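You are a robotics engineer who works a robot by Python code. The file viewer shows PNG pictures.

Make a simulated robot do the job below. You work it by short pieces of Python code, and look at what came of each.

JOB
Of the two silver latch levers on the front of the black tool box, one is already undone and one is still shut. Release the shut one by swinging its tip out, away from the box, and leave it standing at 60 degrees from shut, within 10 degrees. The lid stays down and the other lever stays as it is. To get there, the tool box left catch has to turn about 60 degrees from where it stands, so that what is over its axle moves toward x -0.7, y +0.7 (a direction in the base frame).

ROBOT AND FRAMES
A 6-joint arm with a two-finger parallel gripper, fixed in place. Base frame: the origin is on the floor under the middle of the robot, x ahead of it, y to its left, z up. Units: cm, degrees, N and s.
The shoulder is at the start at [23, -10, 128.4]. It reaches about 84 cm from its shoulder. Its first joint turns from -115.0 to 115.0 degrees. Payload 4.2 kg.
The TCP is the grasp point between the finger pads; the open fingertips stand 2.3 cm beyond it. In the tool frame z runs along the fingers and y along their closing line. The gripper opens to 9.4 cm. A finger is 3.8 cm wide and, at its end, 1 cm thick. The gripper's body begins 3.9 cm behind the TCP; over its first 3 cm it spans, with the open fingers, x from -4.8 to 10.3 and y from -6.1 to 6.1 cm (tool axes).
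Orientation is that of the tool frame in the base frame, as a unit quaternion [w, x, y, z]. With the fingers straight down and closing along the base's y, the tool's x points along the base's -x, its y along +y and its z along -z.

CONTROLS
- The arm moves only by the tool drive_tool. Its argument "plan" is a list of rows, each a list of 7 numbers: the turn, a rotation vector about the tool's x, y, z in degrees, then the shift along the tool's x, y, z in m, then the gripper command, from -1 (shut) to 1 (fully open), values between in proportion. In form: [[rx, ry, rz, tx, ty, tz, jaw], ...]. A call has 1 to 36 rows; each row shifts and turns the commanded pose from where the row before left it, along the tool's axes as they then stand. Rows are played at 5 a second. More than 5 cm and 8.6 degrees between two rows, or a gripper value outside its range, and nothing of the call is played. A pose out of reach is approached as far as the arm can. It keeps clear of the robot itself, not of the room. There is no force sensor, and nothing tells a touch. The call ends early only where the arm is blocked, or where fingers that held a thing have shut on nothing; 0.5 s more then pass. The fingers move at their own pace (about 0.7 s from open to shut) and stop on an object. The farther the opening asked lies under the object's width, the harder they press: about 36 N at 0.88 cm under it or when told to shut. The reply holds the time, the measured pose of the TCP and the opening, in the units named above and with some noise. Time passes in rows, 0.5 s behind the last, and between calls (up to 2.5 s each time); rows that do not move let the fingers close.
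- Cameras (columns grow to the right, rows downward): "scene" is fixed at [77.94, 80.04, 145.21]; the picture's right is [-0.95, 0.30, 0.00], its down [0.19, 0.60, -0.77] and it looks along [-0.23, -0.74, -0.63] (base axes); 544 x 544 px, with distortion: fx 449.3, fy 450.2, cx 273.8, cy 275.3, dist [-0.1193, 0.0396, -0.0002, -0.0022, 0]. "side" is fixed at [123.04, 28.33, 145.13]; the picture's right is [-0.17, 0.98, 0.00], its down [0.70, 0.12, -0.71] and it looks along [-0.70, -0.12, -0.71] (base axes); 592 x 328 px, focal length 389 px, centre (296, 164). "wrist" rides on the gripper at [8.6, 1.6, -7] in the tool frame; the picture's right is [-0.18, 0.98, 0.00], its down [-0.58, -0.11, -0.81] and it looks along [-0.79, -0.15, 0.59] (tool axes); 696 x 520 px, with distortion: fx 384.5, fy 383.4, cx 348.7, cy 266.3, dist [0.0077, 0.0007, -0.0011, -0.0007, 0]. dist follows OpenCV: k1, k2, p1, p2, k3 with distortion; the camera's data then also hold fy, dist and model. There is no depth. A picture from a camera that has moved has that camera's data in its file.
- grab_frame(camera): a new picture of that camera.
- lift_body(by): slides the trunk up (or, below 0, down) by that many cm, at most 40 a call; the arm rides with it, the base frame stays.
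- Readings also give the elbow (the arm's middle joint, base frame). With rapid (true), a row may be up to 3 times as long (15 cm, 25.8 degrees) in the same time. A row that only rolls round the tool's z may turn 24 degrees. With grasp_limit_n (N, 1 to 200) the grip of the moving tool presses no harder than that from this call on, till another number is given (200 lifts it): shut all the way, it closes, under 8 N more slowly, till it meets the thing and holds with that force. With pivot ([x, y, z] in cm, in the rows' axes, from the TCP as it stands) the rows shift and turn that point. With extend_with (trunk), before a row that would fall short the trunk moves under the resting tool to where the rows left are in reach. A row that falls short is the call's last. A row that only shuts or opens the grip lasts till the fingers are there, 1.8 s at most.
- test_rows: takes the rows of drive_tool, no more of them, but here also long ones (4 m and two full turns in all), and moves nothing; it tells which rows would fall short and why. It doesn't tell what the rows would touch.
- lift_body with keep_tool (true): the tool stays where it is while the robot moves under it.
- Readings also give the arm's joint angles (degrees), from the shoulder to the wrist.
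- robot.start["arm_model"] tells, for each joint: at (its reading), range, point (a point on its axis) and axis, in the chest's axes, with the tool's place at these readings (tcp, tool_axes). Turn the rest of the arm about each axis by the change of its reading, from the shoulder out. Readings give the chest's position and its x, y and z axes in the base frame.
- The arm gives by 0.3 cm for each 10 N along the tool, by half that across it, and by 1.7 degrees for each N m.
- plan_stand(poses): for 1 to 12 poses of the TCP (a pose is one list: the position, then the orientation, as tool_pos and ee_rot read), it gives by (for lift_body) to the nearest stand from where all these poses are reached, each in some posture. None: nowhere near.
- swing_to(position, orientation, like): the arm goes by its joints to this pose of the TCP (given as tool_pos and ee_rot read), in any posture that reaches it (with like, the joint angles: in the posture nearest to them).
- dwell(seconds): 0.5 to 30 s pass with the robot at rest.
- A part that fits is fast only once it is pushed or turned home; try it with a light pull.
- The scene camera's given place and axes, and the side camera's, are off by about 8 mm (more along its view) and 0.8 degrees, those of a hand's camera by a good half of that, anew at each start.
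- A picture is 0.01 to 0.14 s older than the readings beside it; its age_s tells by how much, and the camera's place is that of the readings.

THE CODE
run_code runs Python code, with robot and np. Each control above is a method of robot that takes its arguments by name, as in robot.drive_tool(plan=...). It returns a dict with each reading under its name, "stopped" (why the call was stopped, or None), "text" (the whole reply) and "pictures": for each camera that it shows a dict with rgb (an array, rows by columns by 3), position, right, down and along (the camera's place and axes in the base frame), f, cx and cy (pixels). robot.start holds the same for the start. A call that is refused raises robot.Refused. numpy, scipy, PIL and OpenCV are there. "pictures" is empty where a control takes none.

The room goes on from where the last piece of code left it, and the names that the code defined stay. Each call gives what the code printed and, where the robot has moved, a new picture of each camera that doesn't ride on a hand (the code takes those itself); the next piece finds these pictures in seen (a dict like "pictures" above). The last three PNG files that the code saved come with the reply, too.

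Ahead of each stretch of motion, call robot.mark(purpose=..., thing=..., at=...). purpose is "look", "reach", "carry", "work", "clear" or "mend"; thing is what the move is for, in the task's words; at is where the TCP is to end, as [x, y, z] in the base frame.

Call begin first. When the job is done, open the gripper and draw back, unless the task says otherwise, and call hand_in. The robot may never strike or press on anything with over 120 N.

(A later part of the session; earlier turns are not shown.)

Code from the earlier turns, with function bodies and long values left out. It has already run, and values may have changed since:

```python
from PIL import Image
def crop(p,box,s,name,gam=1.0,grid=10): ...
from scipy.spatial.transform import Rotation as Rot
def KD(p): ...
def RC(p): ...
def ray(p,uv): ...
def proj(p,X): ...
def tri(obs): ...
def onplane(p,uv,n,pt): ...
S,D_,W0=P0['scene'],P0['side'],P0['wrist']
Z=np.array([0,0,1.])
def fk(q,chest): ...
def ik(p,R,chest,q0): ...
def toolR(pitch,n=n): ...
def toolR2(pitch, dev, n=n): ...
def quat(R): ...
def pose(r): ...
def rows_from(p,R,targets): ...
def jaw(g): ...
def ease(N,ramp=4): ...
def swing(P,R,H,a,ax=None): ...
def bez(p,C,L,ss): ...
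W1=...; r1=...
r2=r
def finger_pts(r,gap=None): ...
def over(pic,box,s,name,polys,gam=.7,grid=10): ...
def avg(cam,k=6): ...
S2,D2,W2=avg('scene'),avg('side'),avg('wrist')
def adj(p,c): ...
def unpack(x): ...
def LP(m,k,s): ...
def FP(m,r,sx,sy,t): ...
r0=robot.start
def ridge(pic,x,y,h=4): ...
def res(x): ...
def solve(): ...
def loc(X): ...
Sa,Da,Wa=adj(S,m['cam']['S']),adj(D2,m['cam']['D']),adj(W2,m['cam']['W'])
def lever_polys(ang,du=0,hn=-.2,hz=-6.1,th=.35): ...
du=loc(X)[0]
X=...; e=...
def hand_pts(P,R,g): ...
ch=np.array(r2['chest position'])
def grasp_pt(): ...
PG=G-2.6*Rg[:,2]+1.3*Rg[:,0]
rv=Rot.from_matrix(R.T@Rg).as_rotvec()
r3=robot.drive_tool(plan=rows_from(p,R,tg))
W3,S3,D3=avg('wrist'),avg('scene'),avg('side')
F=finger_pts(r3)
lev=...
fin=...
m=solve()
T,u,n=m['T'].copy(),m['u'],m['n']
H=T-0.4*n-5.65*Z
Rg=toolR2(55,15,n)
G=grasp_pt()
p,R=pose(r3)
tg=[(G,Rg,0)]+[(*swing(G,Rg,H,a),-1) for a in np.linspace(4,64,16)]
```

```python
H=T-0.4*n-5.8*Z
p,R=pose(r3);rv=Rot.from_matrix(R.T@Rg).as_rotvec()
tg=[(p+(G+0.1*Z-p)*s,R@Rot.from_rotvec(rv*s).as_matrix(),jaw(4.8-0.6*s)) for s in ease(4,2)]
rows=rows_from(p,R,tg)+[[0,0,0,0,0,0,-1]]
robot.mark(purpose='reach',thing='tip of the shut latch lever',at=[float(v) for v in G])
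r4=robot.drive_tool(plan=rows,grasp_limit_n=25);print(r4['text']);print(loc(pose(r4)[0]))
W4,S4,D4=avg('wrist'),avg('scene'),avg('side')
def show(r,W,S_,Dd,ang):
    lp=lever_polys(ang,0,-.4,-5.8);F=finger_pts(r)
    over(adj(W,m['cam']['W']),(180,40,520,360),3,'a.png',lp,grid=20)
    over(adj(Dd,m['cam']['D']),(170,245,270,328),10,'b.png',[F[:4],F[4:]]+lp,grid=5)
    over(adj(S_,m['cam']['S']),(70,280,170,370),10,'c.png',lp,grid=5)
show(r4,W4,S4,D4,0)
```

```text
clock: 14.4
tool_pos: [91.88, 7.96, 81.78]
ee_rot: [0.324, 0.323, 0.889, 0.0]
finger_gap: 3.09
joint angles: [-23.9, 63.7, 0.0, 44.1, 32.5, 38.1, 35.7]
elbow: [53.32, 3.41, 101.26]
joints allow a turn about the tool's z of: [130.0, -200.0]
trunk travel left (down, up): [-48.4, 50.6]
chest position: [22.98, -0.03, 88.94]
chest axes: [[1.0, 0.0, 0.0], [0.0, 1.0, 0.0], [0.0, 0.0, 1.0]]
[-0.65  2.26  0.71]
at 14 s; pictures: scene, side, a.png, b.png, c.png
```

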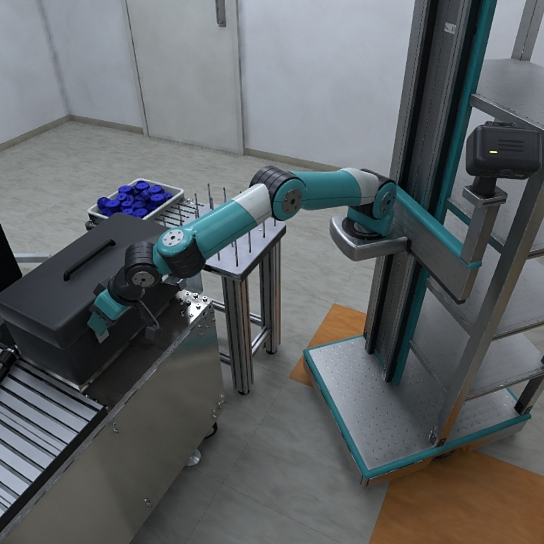

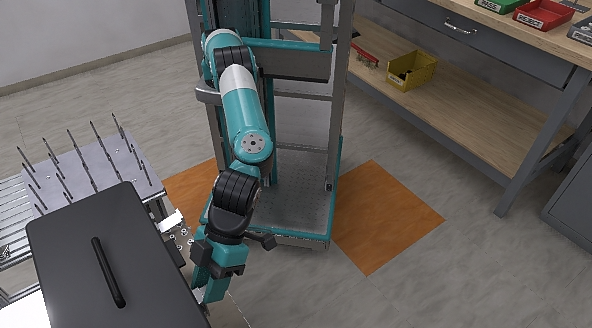

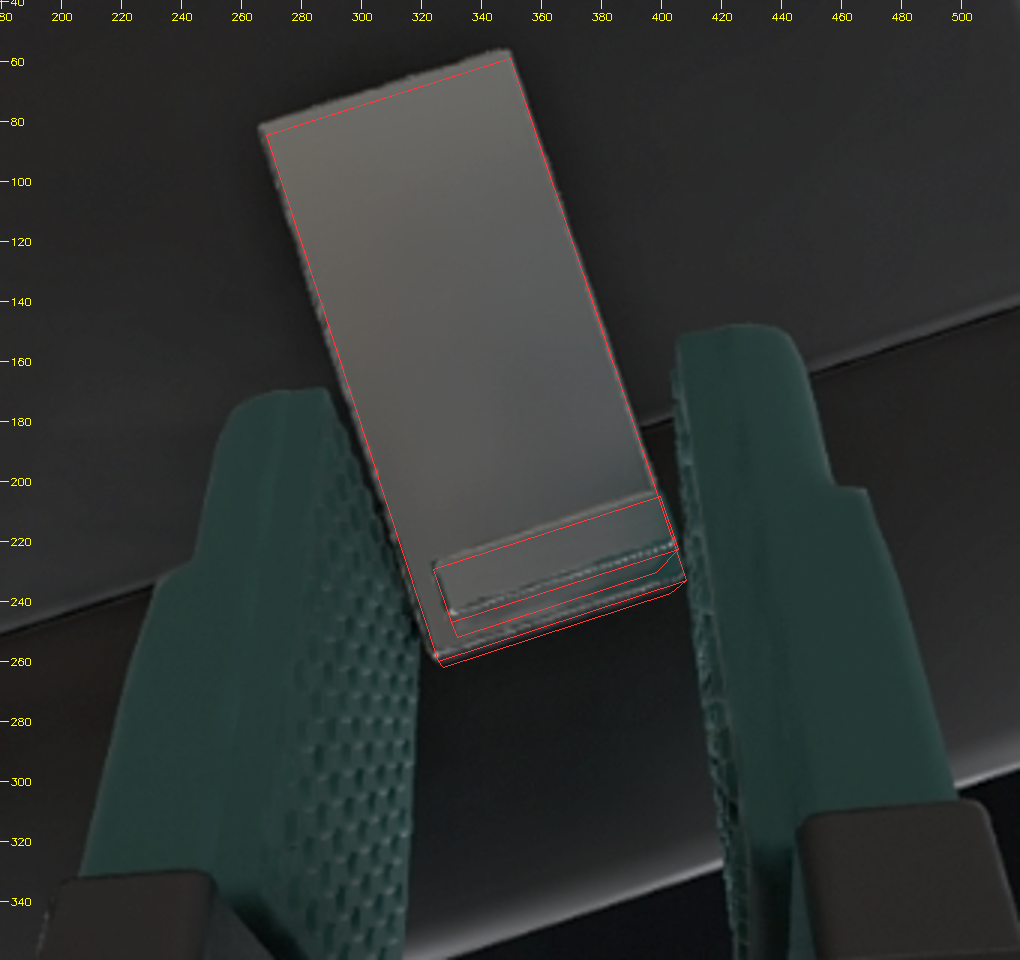

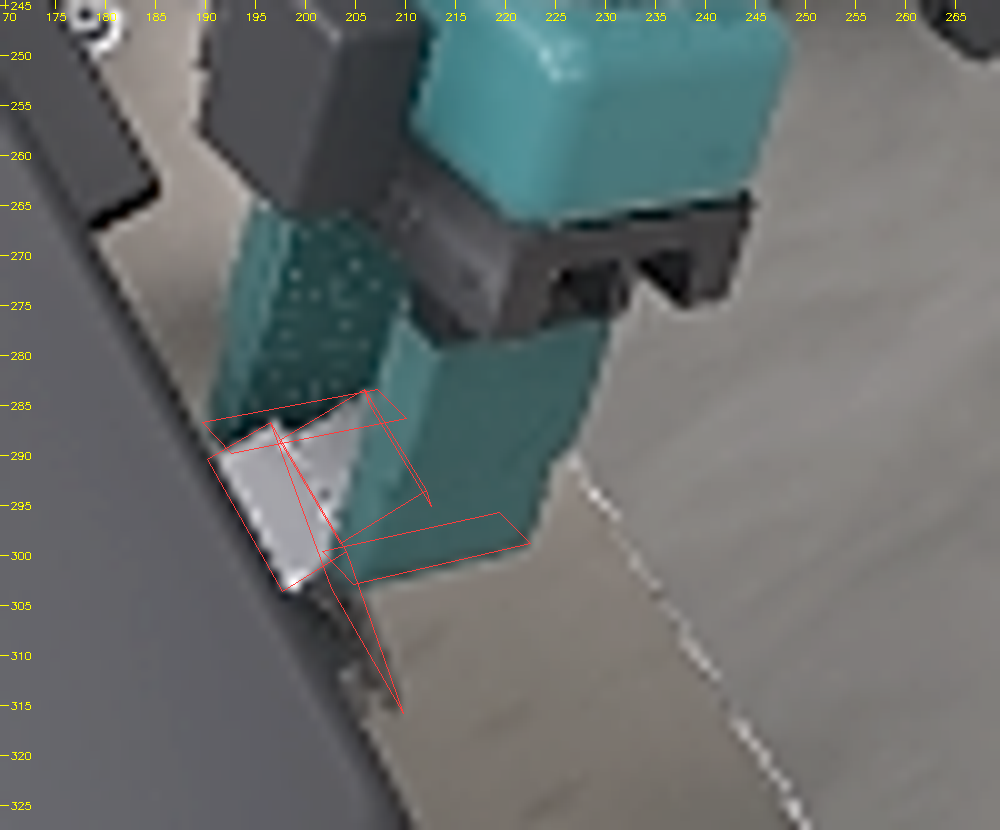

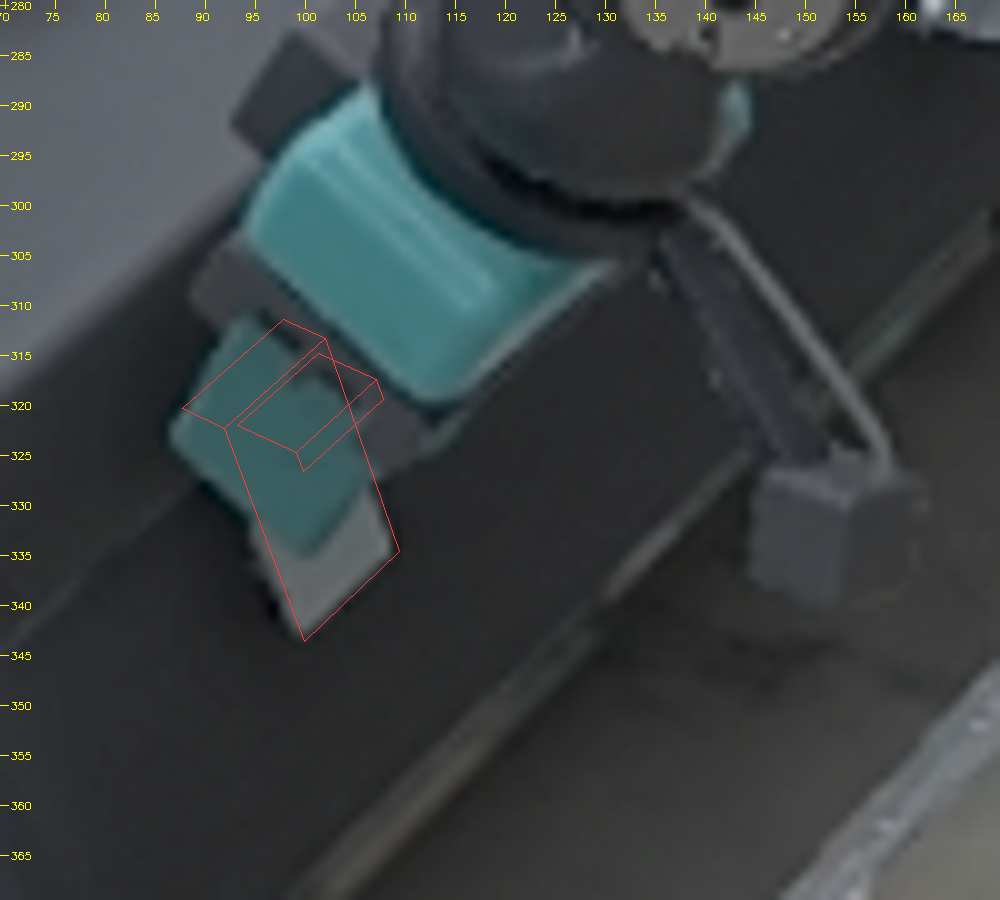

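```python
p4,R4=pose(r4)
pc=W4['position']-R4@np.array([8.42,1.6,-7.1]);print(loc(pc))
p4=(p4+pc)/2
E,RE=swing(p4,R4,H,60)
tg=[(*swing(p4,R4,H,a),-1) for a in 20*ease(6,2)]
robot.mark(purpose='work',thing='shut latch lever, swung out to 60 degrees',at=[float(v) for v in E])
r5=robot.drive_tool(plan=rows_from(p4,R4,tg));print(r5['text']);print(loc(pose(r5)[0]),loc(tg[-1][0]))
W5,S5,D5=avg('wrist'),avg('scene'),avg('side')
show(r5,W5,S5,D5,20)
```

```text
[-0.6   2.22  0.52]
clock: 15.9
tool_pos: [90.45, 9.44, 80.45]
ee_rot: [0.468, 0.282, 0.835, -0.07]
finger_gap: 2.96
joint angles: [-31.0, 64.7, 0.0, 53.9, 47.4, 15.8, 35.2]
elbow: [51.39, 7.24, 100.85]
joints allow a turn about the tool's z of: [130.0, -200.0]
trunk travel left (down, up): [-48.4, 50.6]
chest position: [22.98, -0.02, 88.94]
chest axes: [[1.0, 0.0001, 0.0], [-0.0001, 1.0, -0.0001], [0.0, 0.0001, 1.0]]
[-0.6   4.32 -0.62] [-0.62  4.27 -0.68]
at 16 s; pictures: scene, side, a.png, b.png, c.png
```

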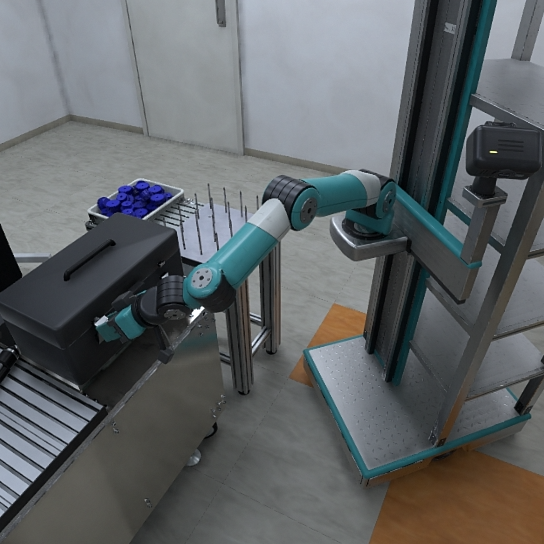

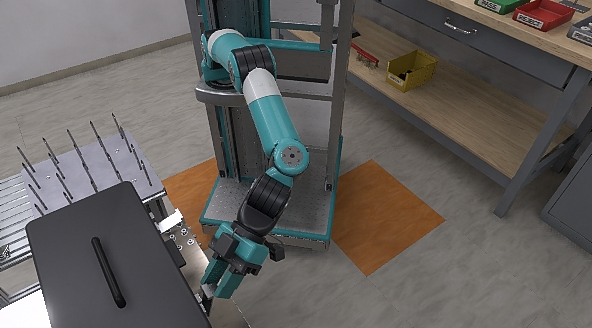

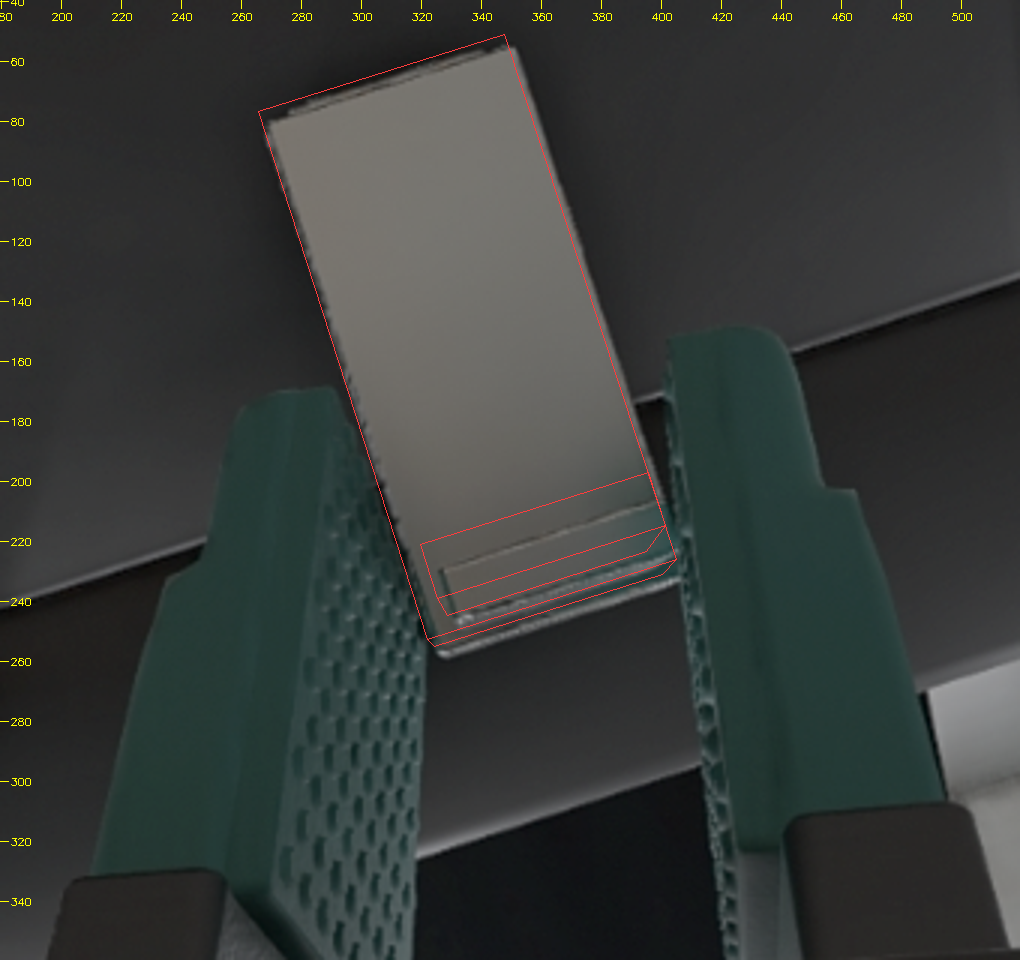

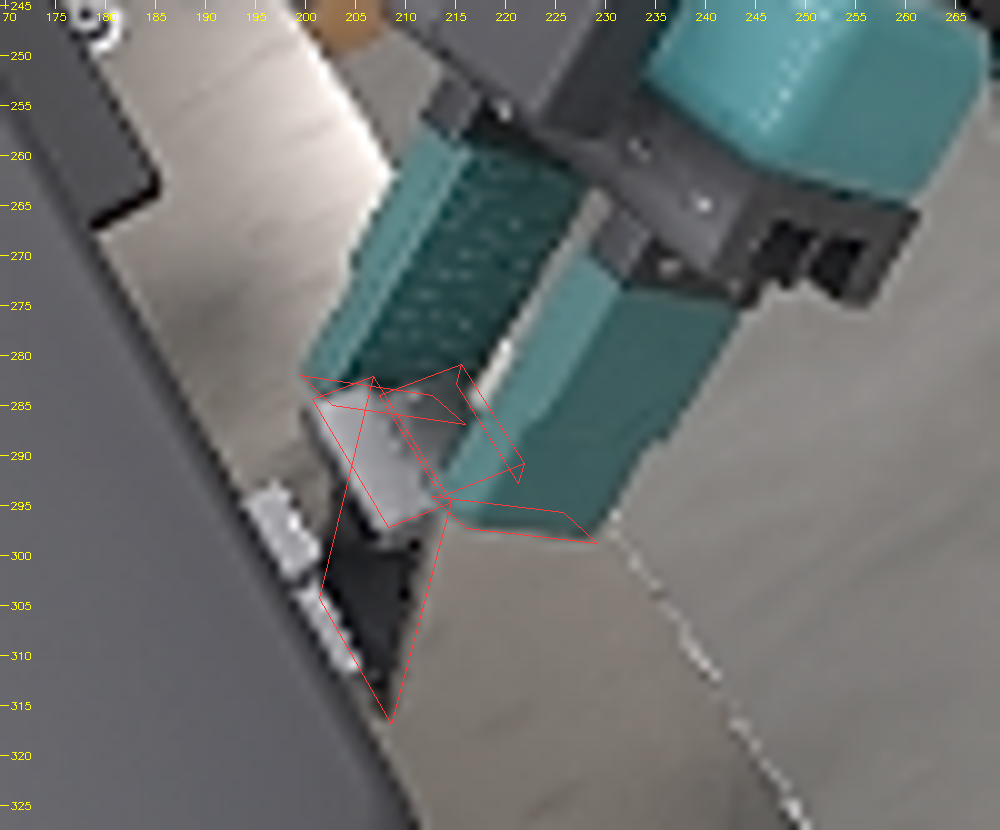

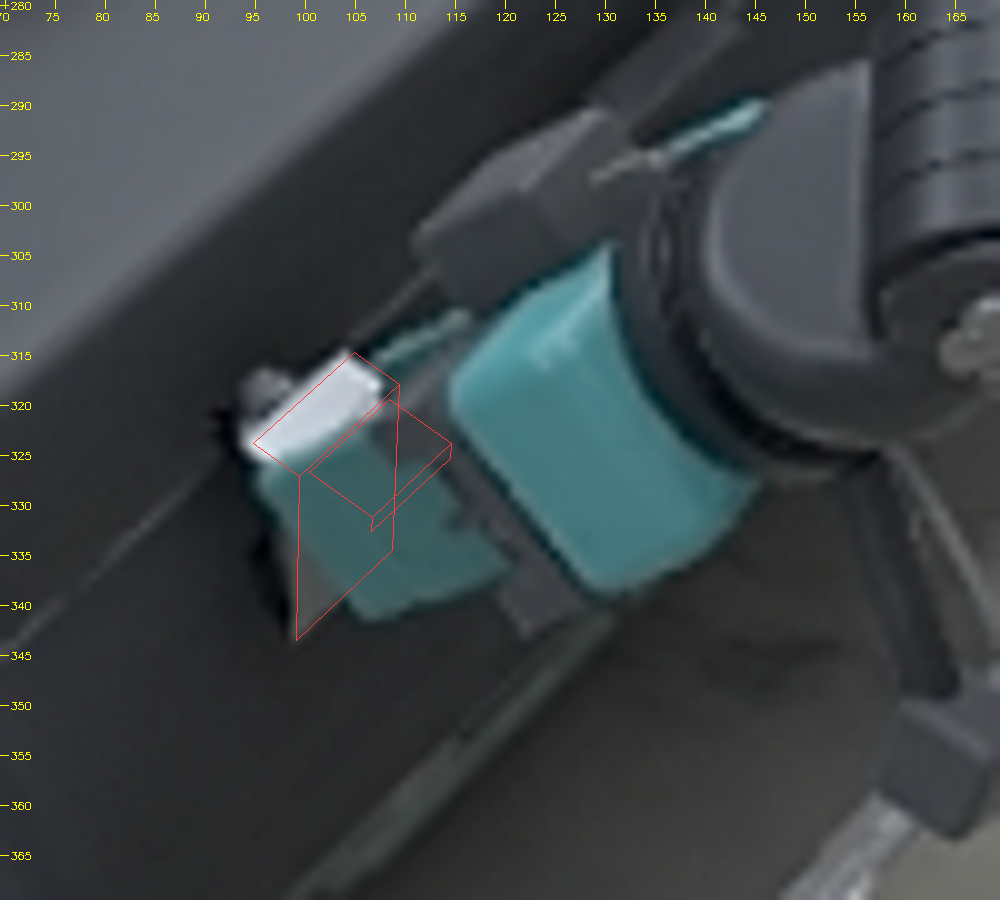

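```python
pa,Ra=swing(p4,R4,H,20)
tg=[(*swing(p4,R4,H,a),-1) for a in 20+41*ease(10,2)]
rows=rows_from(pa,Ra,tg)
t=robot.test_rows(plan=rows)['text'];print(t)
if t.startswith('every'):
    robot.mark(purpose='work',thing='shut latch lever, swung out to 60 degrees',at=[float(v) for v in tg[-1][0]])
    r6=robot.drive_tool(plan=rows);print(r6['text']);print(loc(pose(r6)[0]),loc(tg[-1][0]))
    print(np.degrees(Rot.from_matrix(pose(r6)[1]@R4.T).as_rotvec())@np.cross(Z,n))
    W6,S6,D6=avg('wrist'),avg('scene'),avg('side')
    show(r6,W6,S6,D6,60)
```

```text
every row is in reach
clock: 18.5
tool_pos: [88.86, 11.08, 76.07]
ee_rot: [0.718, 0.167, 0.646, -0.198]
finger_gap: 2.89
joint angles: [-37.6, 90.8, 0.0, 32.1, 74.4, -17.4, 30.9]
elbow: [50.33, 11.35, 84.5]
joints allow a turn about the tool's z of: [140.0, -200.0]
trunk travel left (down, up): [-48.4, 50.6]
chest position: [22.98, -0.02, 88.94]
chest axes: [[1.0, 0.0002, 0.0], [-0.0002, 1.0, -0.0001], [0.0, 0.0001, 1.0]]
[-0.54  6.6  -5.  ] [-0.62  6.49 -5.  ]
61.125948137278584
at 18 s; pictures: scene, side, a.png, b.png, c.png
```

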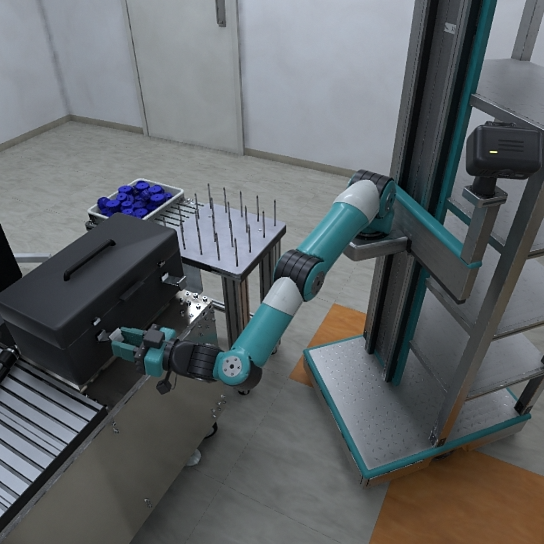

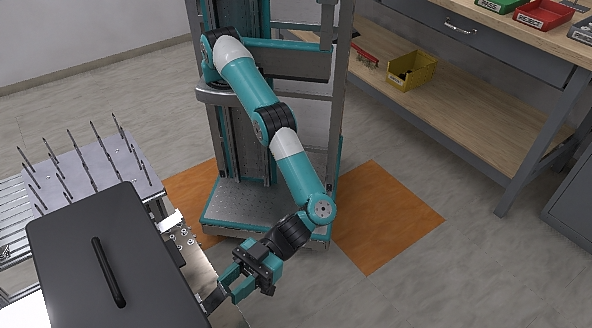

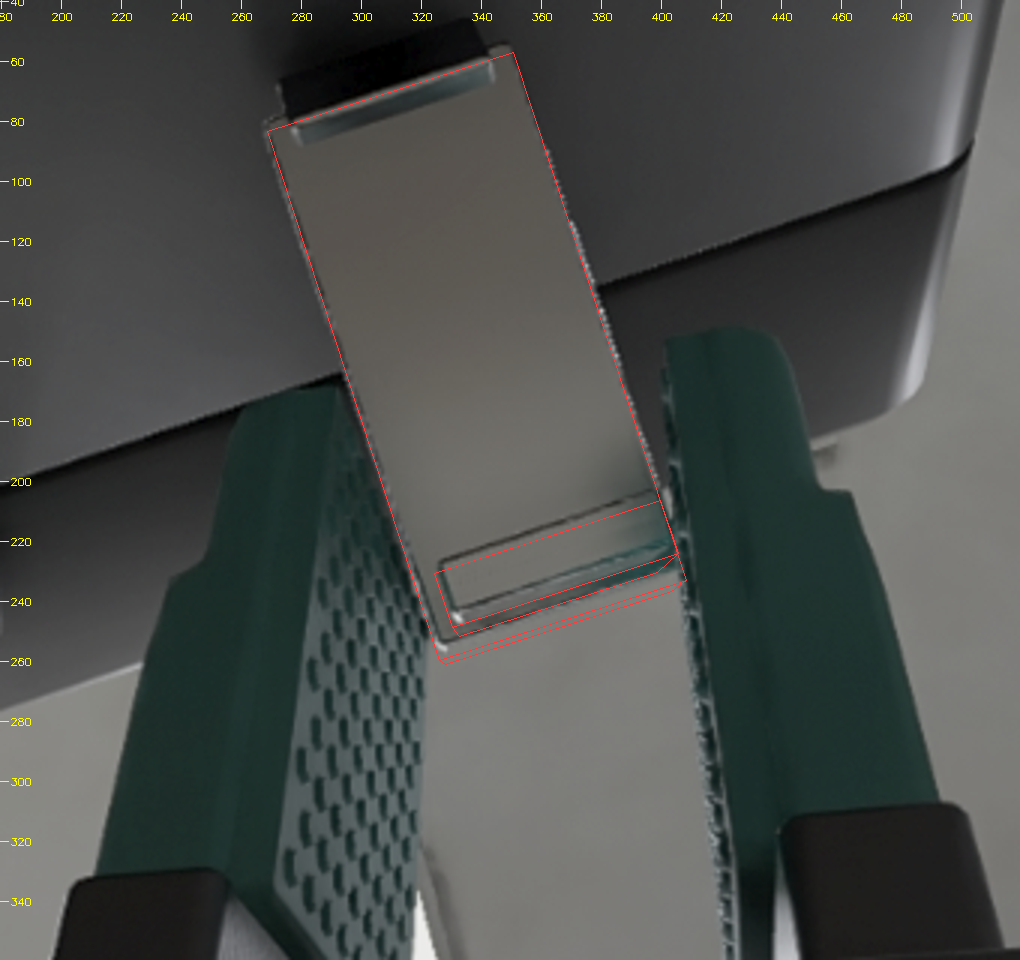

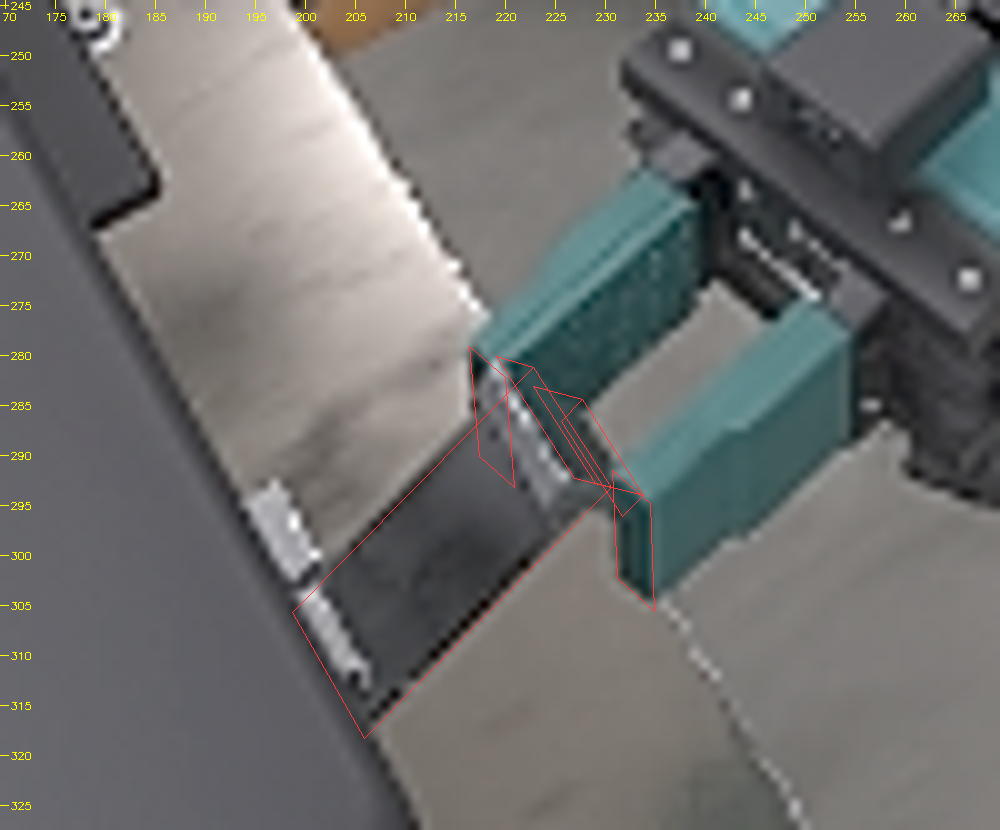

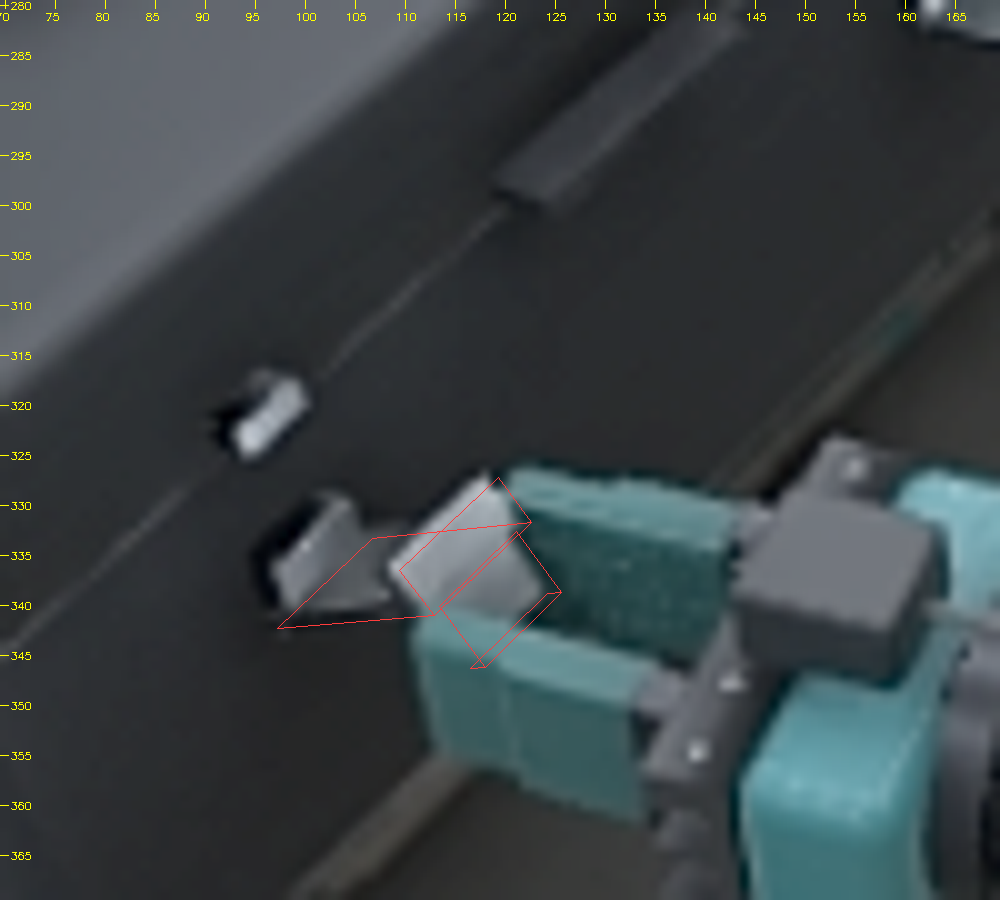

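```python
p,R=pose(r6)
O=p-10*R[:,2]+2*Z
RO=R@Rot.from_rotvec([-np.radians(6),0,0]).as_matrix();rv=Rot.from_matrix(R.T@RO).as_rotvec()
print(ik(O,RO,ch,r6['joint angles']))
tg=[(p+(O-p)*s,R@Rot.from_rotvec(rv*s).as_matrix(),jaw(6+3.4*min(1,2*s))) for s in ease(6,3)]
rows=[[0,0,0,0,0,0,jaw(6)]]+rows_from(p,R,tg)
t=robot.test_rows(plan=rows)['text'];print(t)
if t.startswith('every'):
    robot.mark(purpose='clear',thing='released latch lever',at=[float(v) for v in O])
    r7=robot.drive_tool(plan=rows);print(r7['text'])
    W7,S7,D7=avg('wrist'),avg('scene'),avg('side')
    lp=lever_polys(60,0,-.4,-5.8)
    over(adj(W7,m['cam']['W']),(0,0,696,400),2,'a.png',lp,grid=50)
    over(adj(S7,m['cam']['S']),(80,250,200,360),8,'b.png',lp,grid=10)
    a=np.vstack([np.hstack([S['rgb'][200:400,:240],S7['rgb'][200:400,:240]]),np.hstack([D_['rgb'][170:,10:250],D7['rgb'][170:,10:250]])])
    Image.fromarray(a).resize((1440,a.shape[0]*3),Image.BICUBIC).save('c.png')
    for ang in (50,60,70): print(ang,proj(adj(S7,m['cam']['S']),lever_polys(ang,0,-.4,-5.8)[1][2:]).ravel())
```

```text
(array([-47.08,  78.34,   0.  ,  65.25,  83.55, -18.95,  51.97]), np.float64(1.9055329629897282e-10))
every row is in reach
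clock: 20.6
tool_pos: [80.22, 15.84, 76.99]
ee_rot: [0.723, 0.125, 0.659, -0.164]
finger_gap: 9.42
joint angles: [-46.9, 77.9, 0.0, 66.2, 83.0, -19.3, 51.9]
elbow: [46.94, 15.55, 92.94]
joints allow a turn about the tool's z of: [120.0, -220.0]
trunk travel left (down, up): [-48.4, 50.6]
chest position: [22.99, -0.03, 88.94]
chest axes: [[1.0, -0.0001, -0.0001], [0.0001, 1.0, 0.0], [0.0001, 0.0, 1.0]]
50 [106.06 332.82 115.97 323.58]
60 [109.44 336.47 119.26 327.17]
70 [112.43 340.23 122.16 330.89]
at 21 s; pictures: scene, side, a.png, b.png, c.png
```

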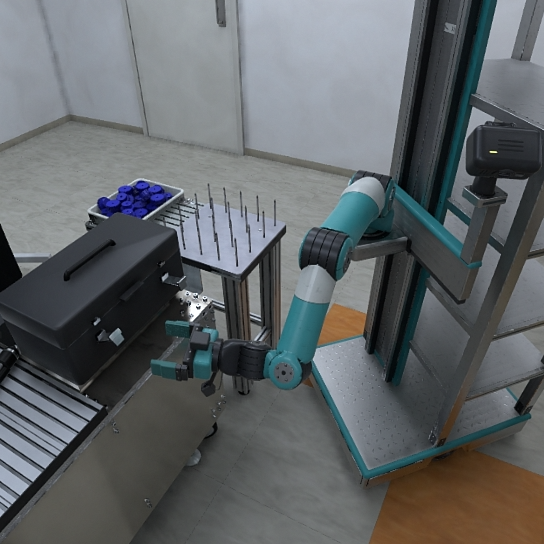

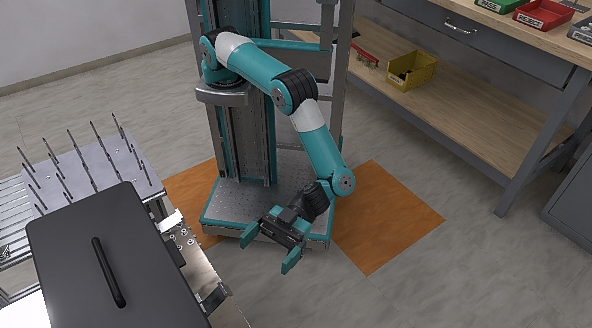

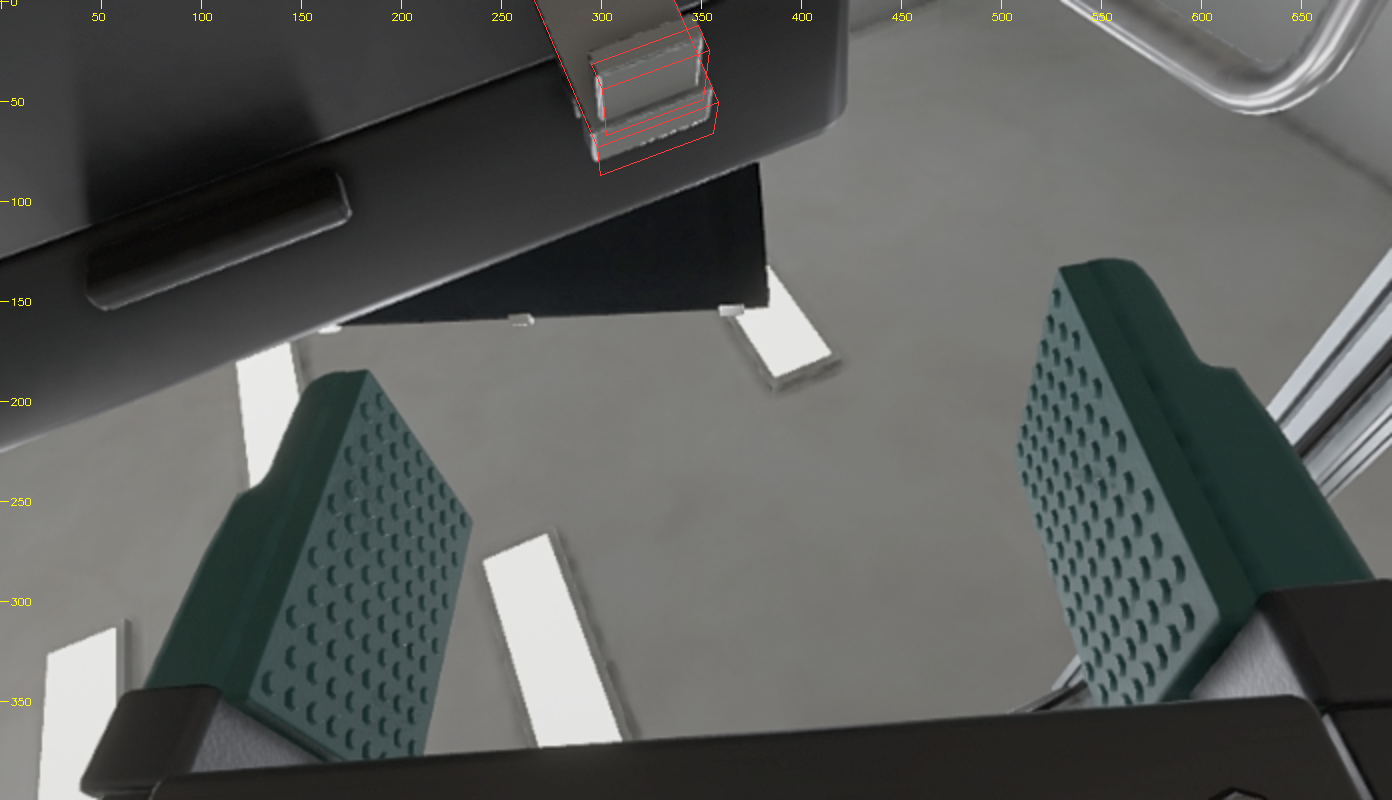

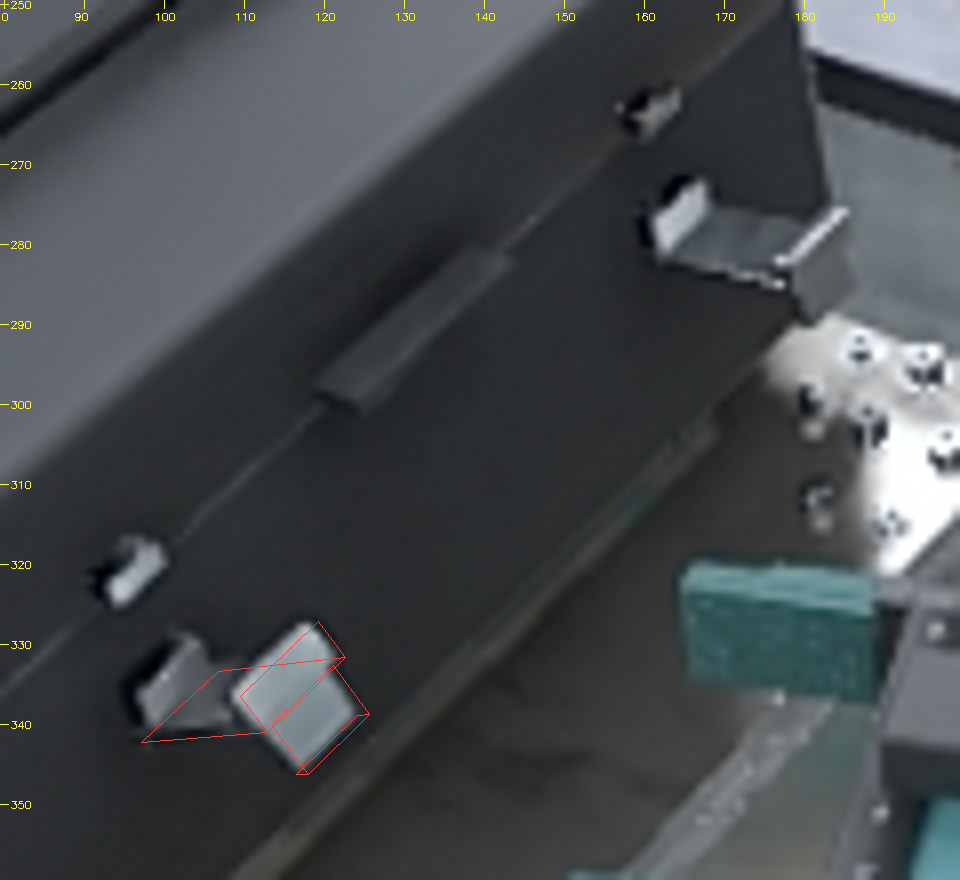

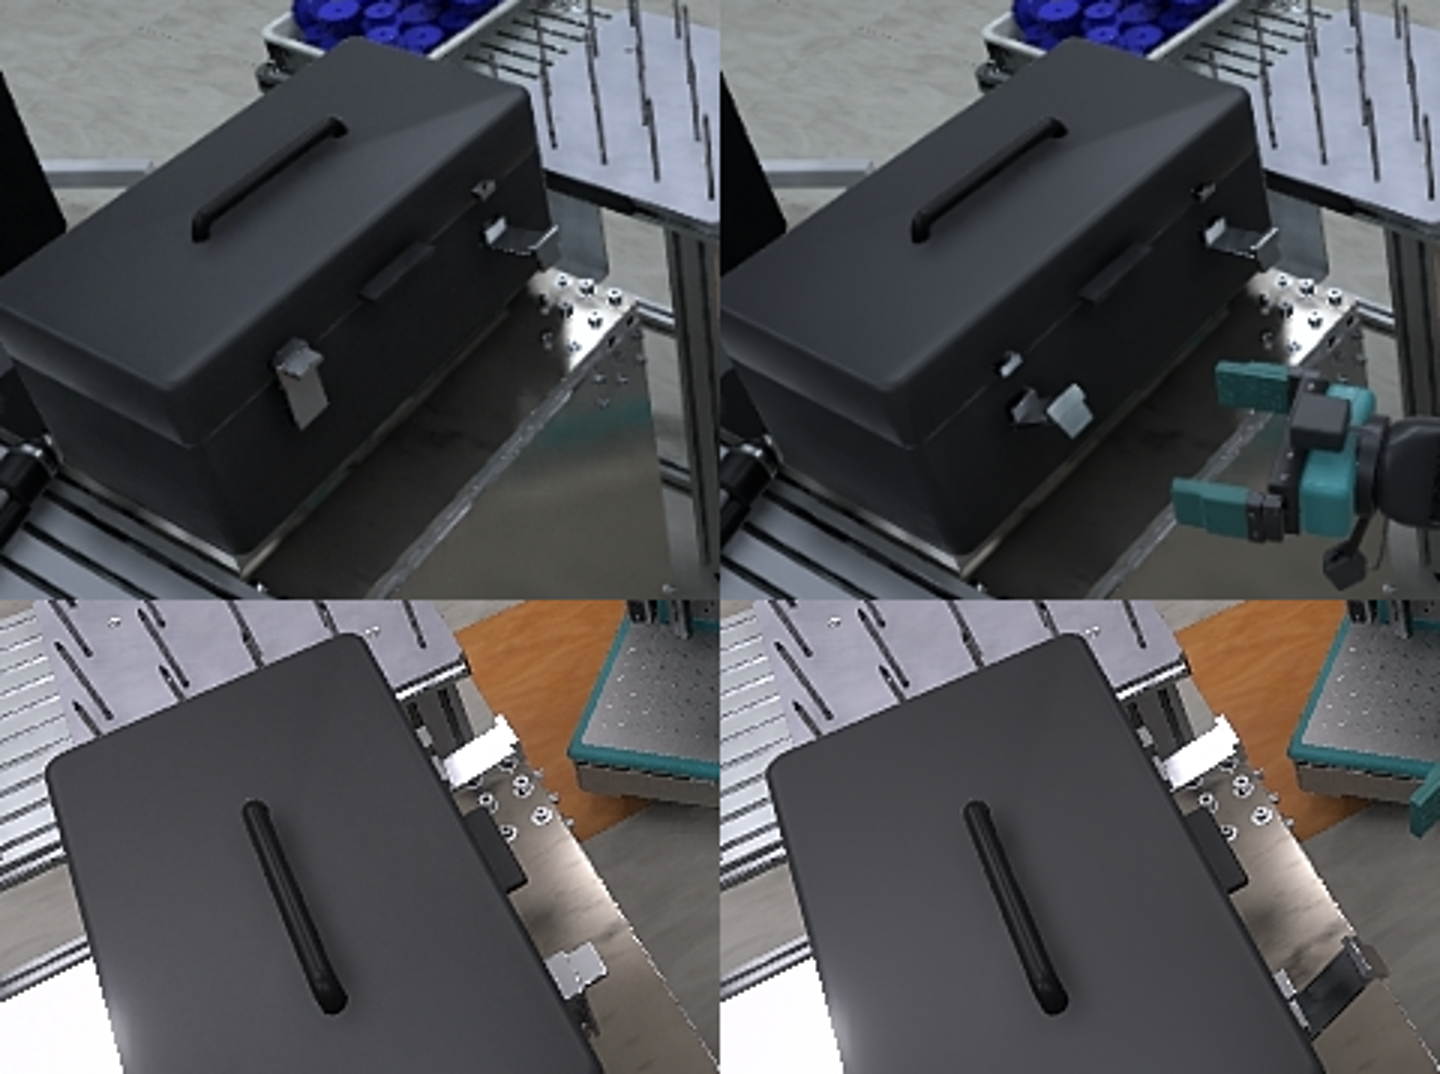

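Request:
hand_in()

```text
Handed in.
```

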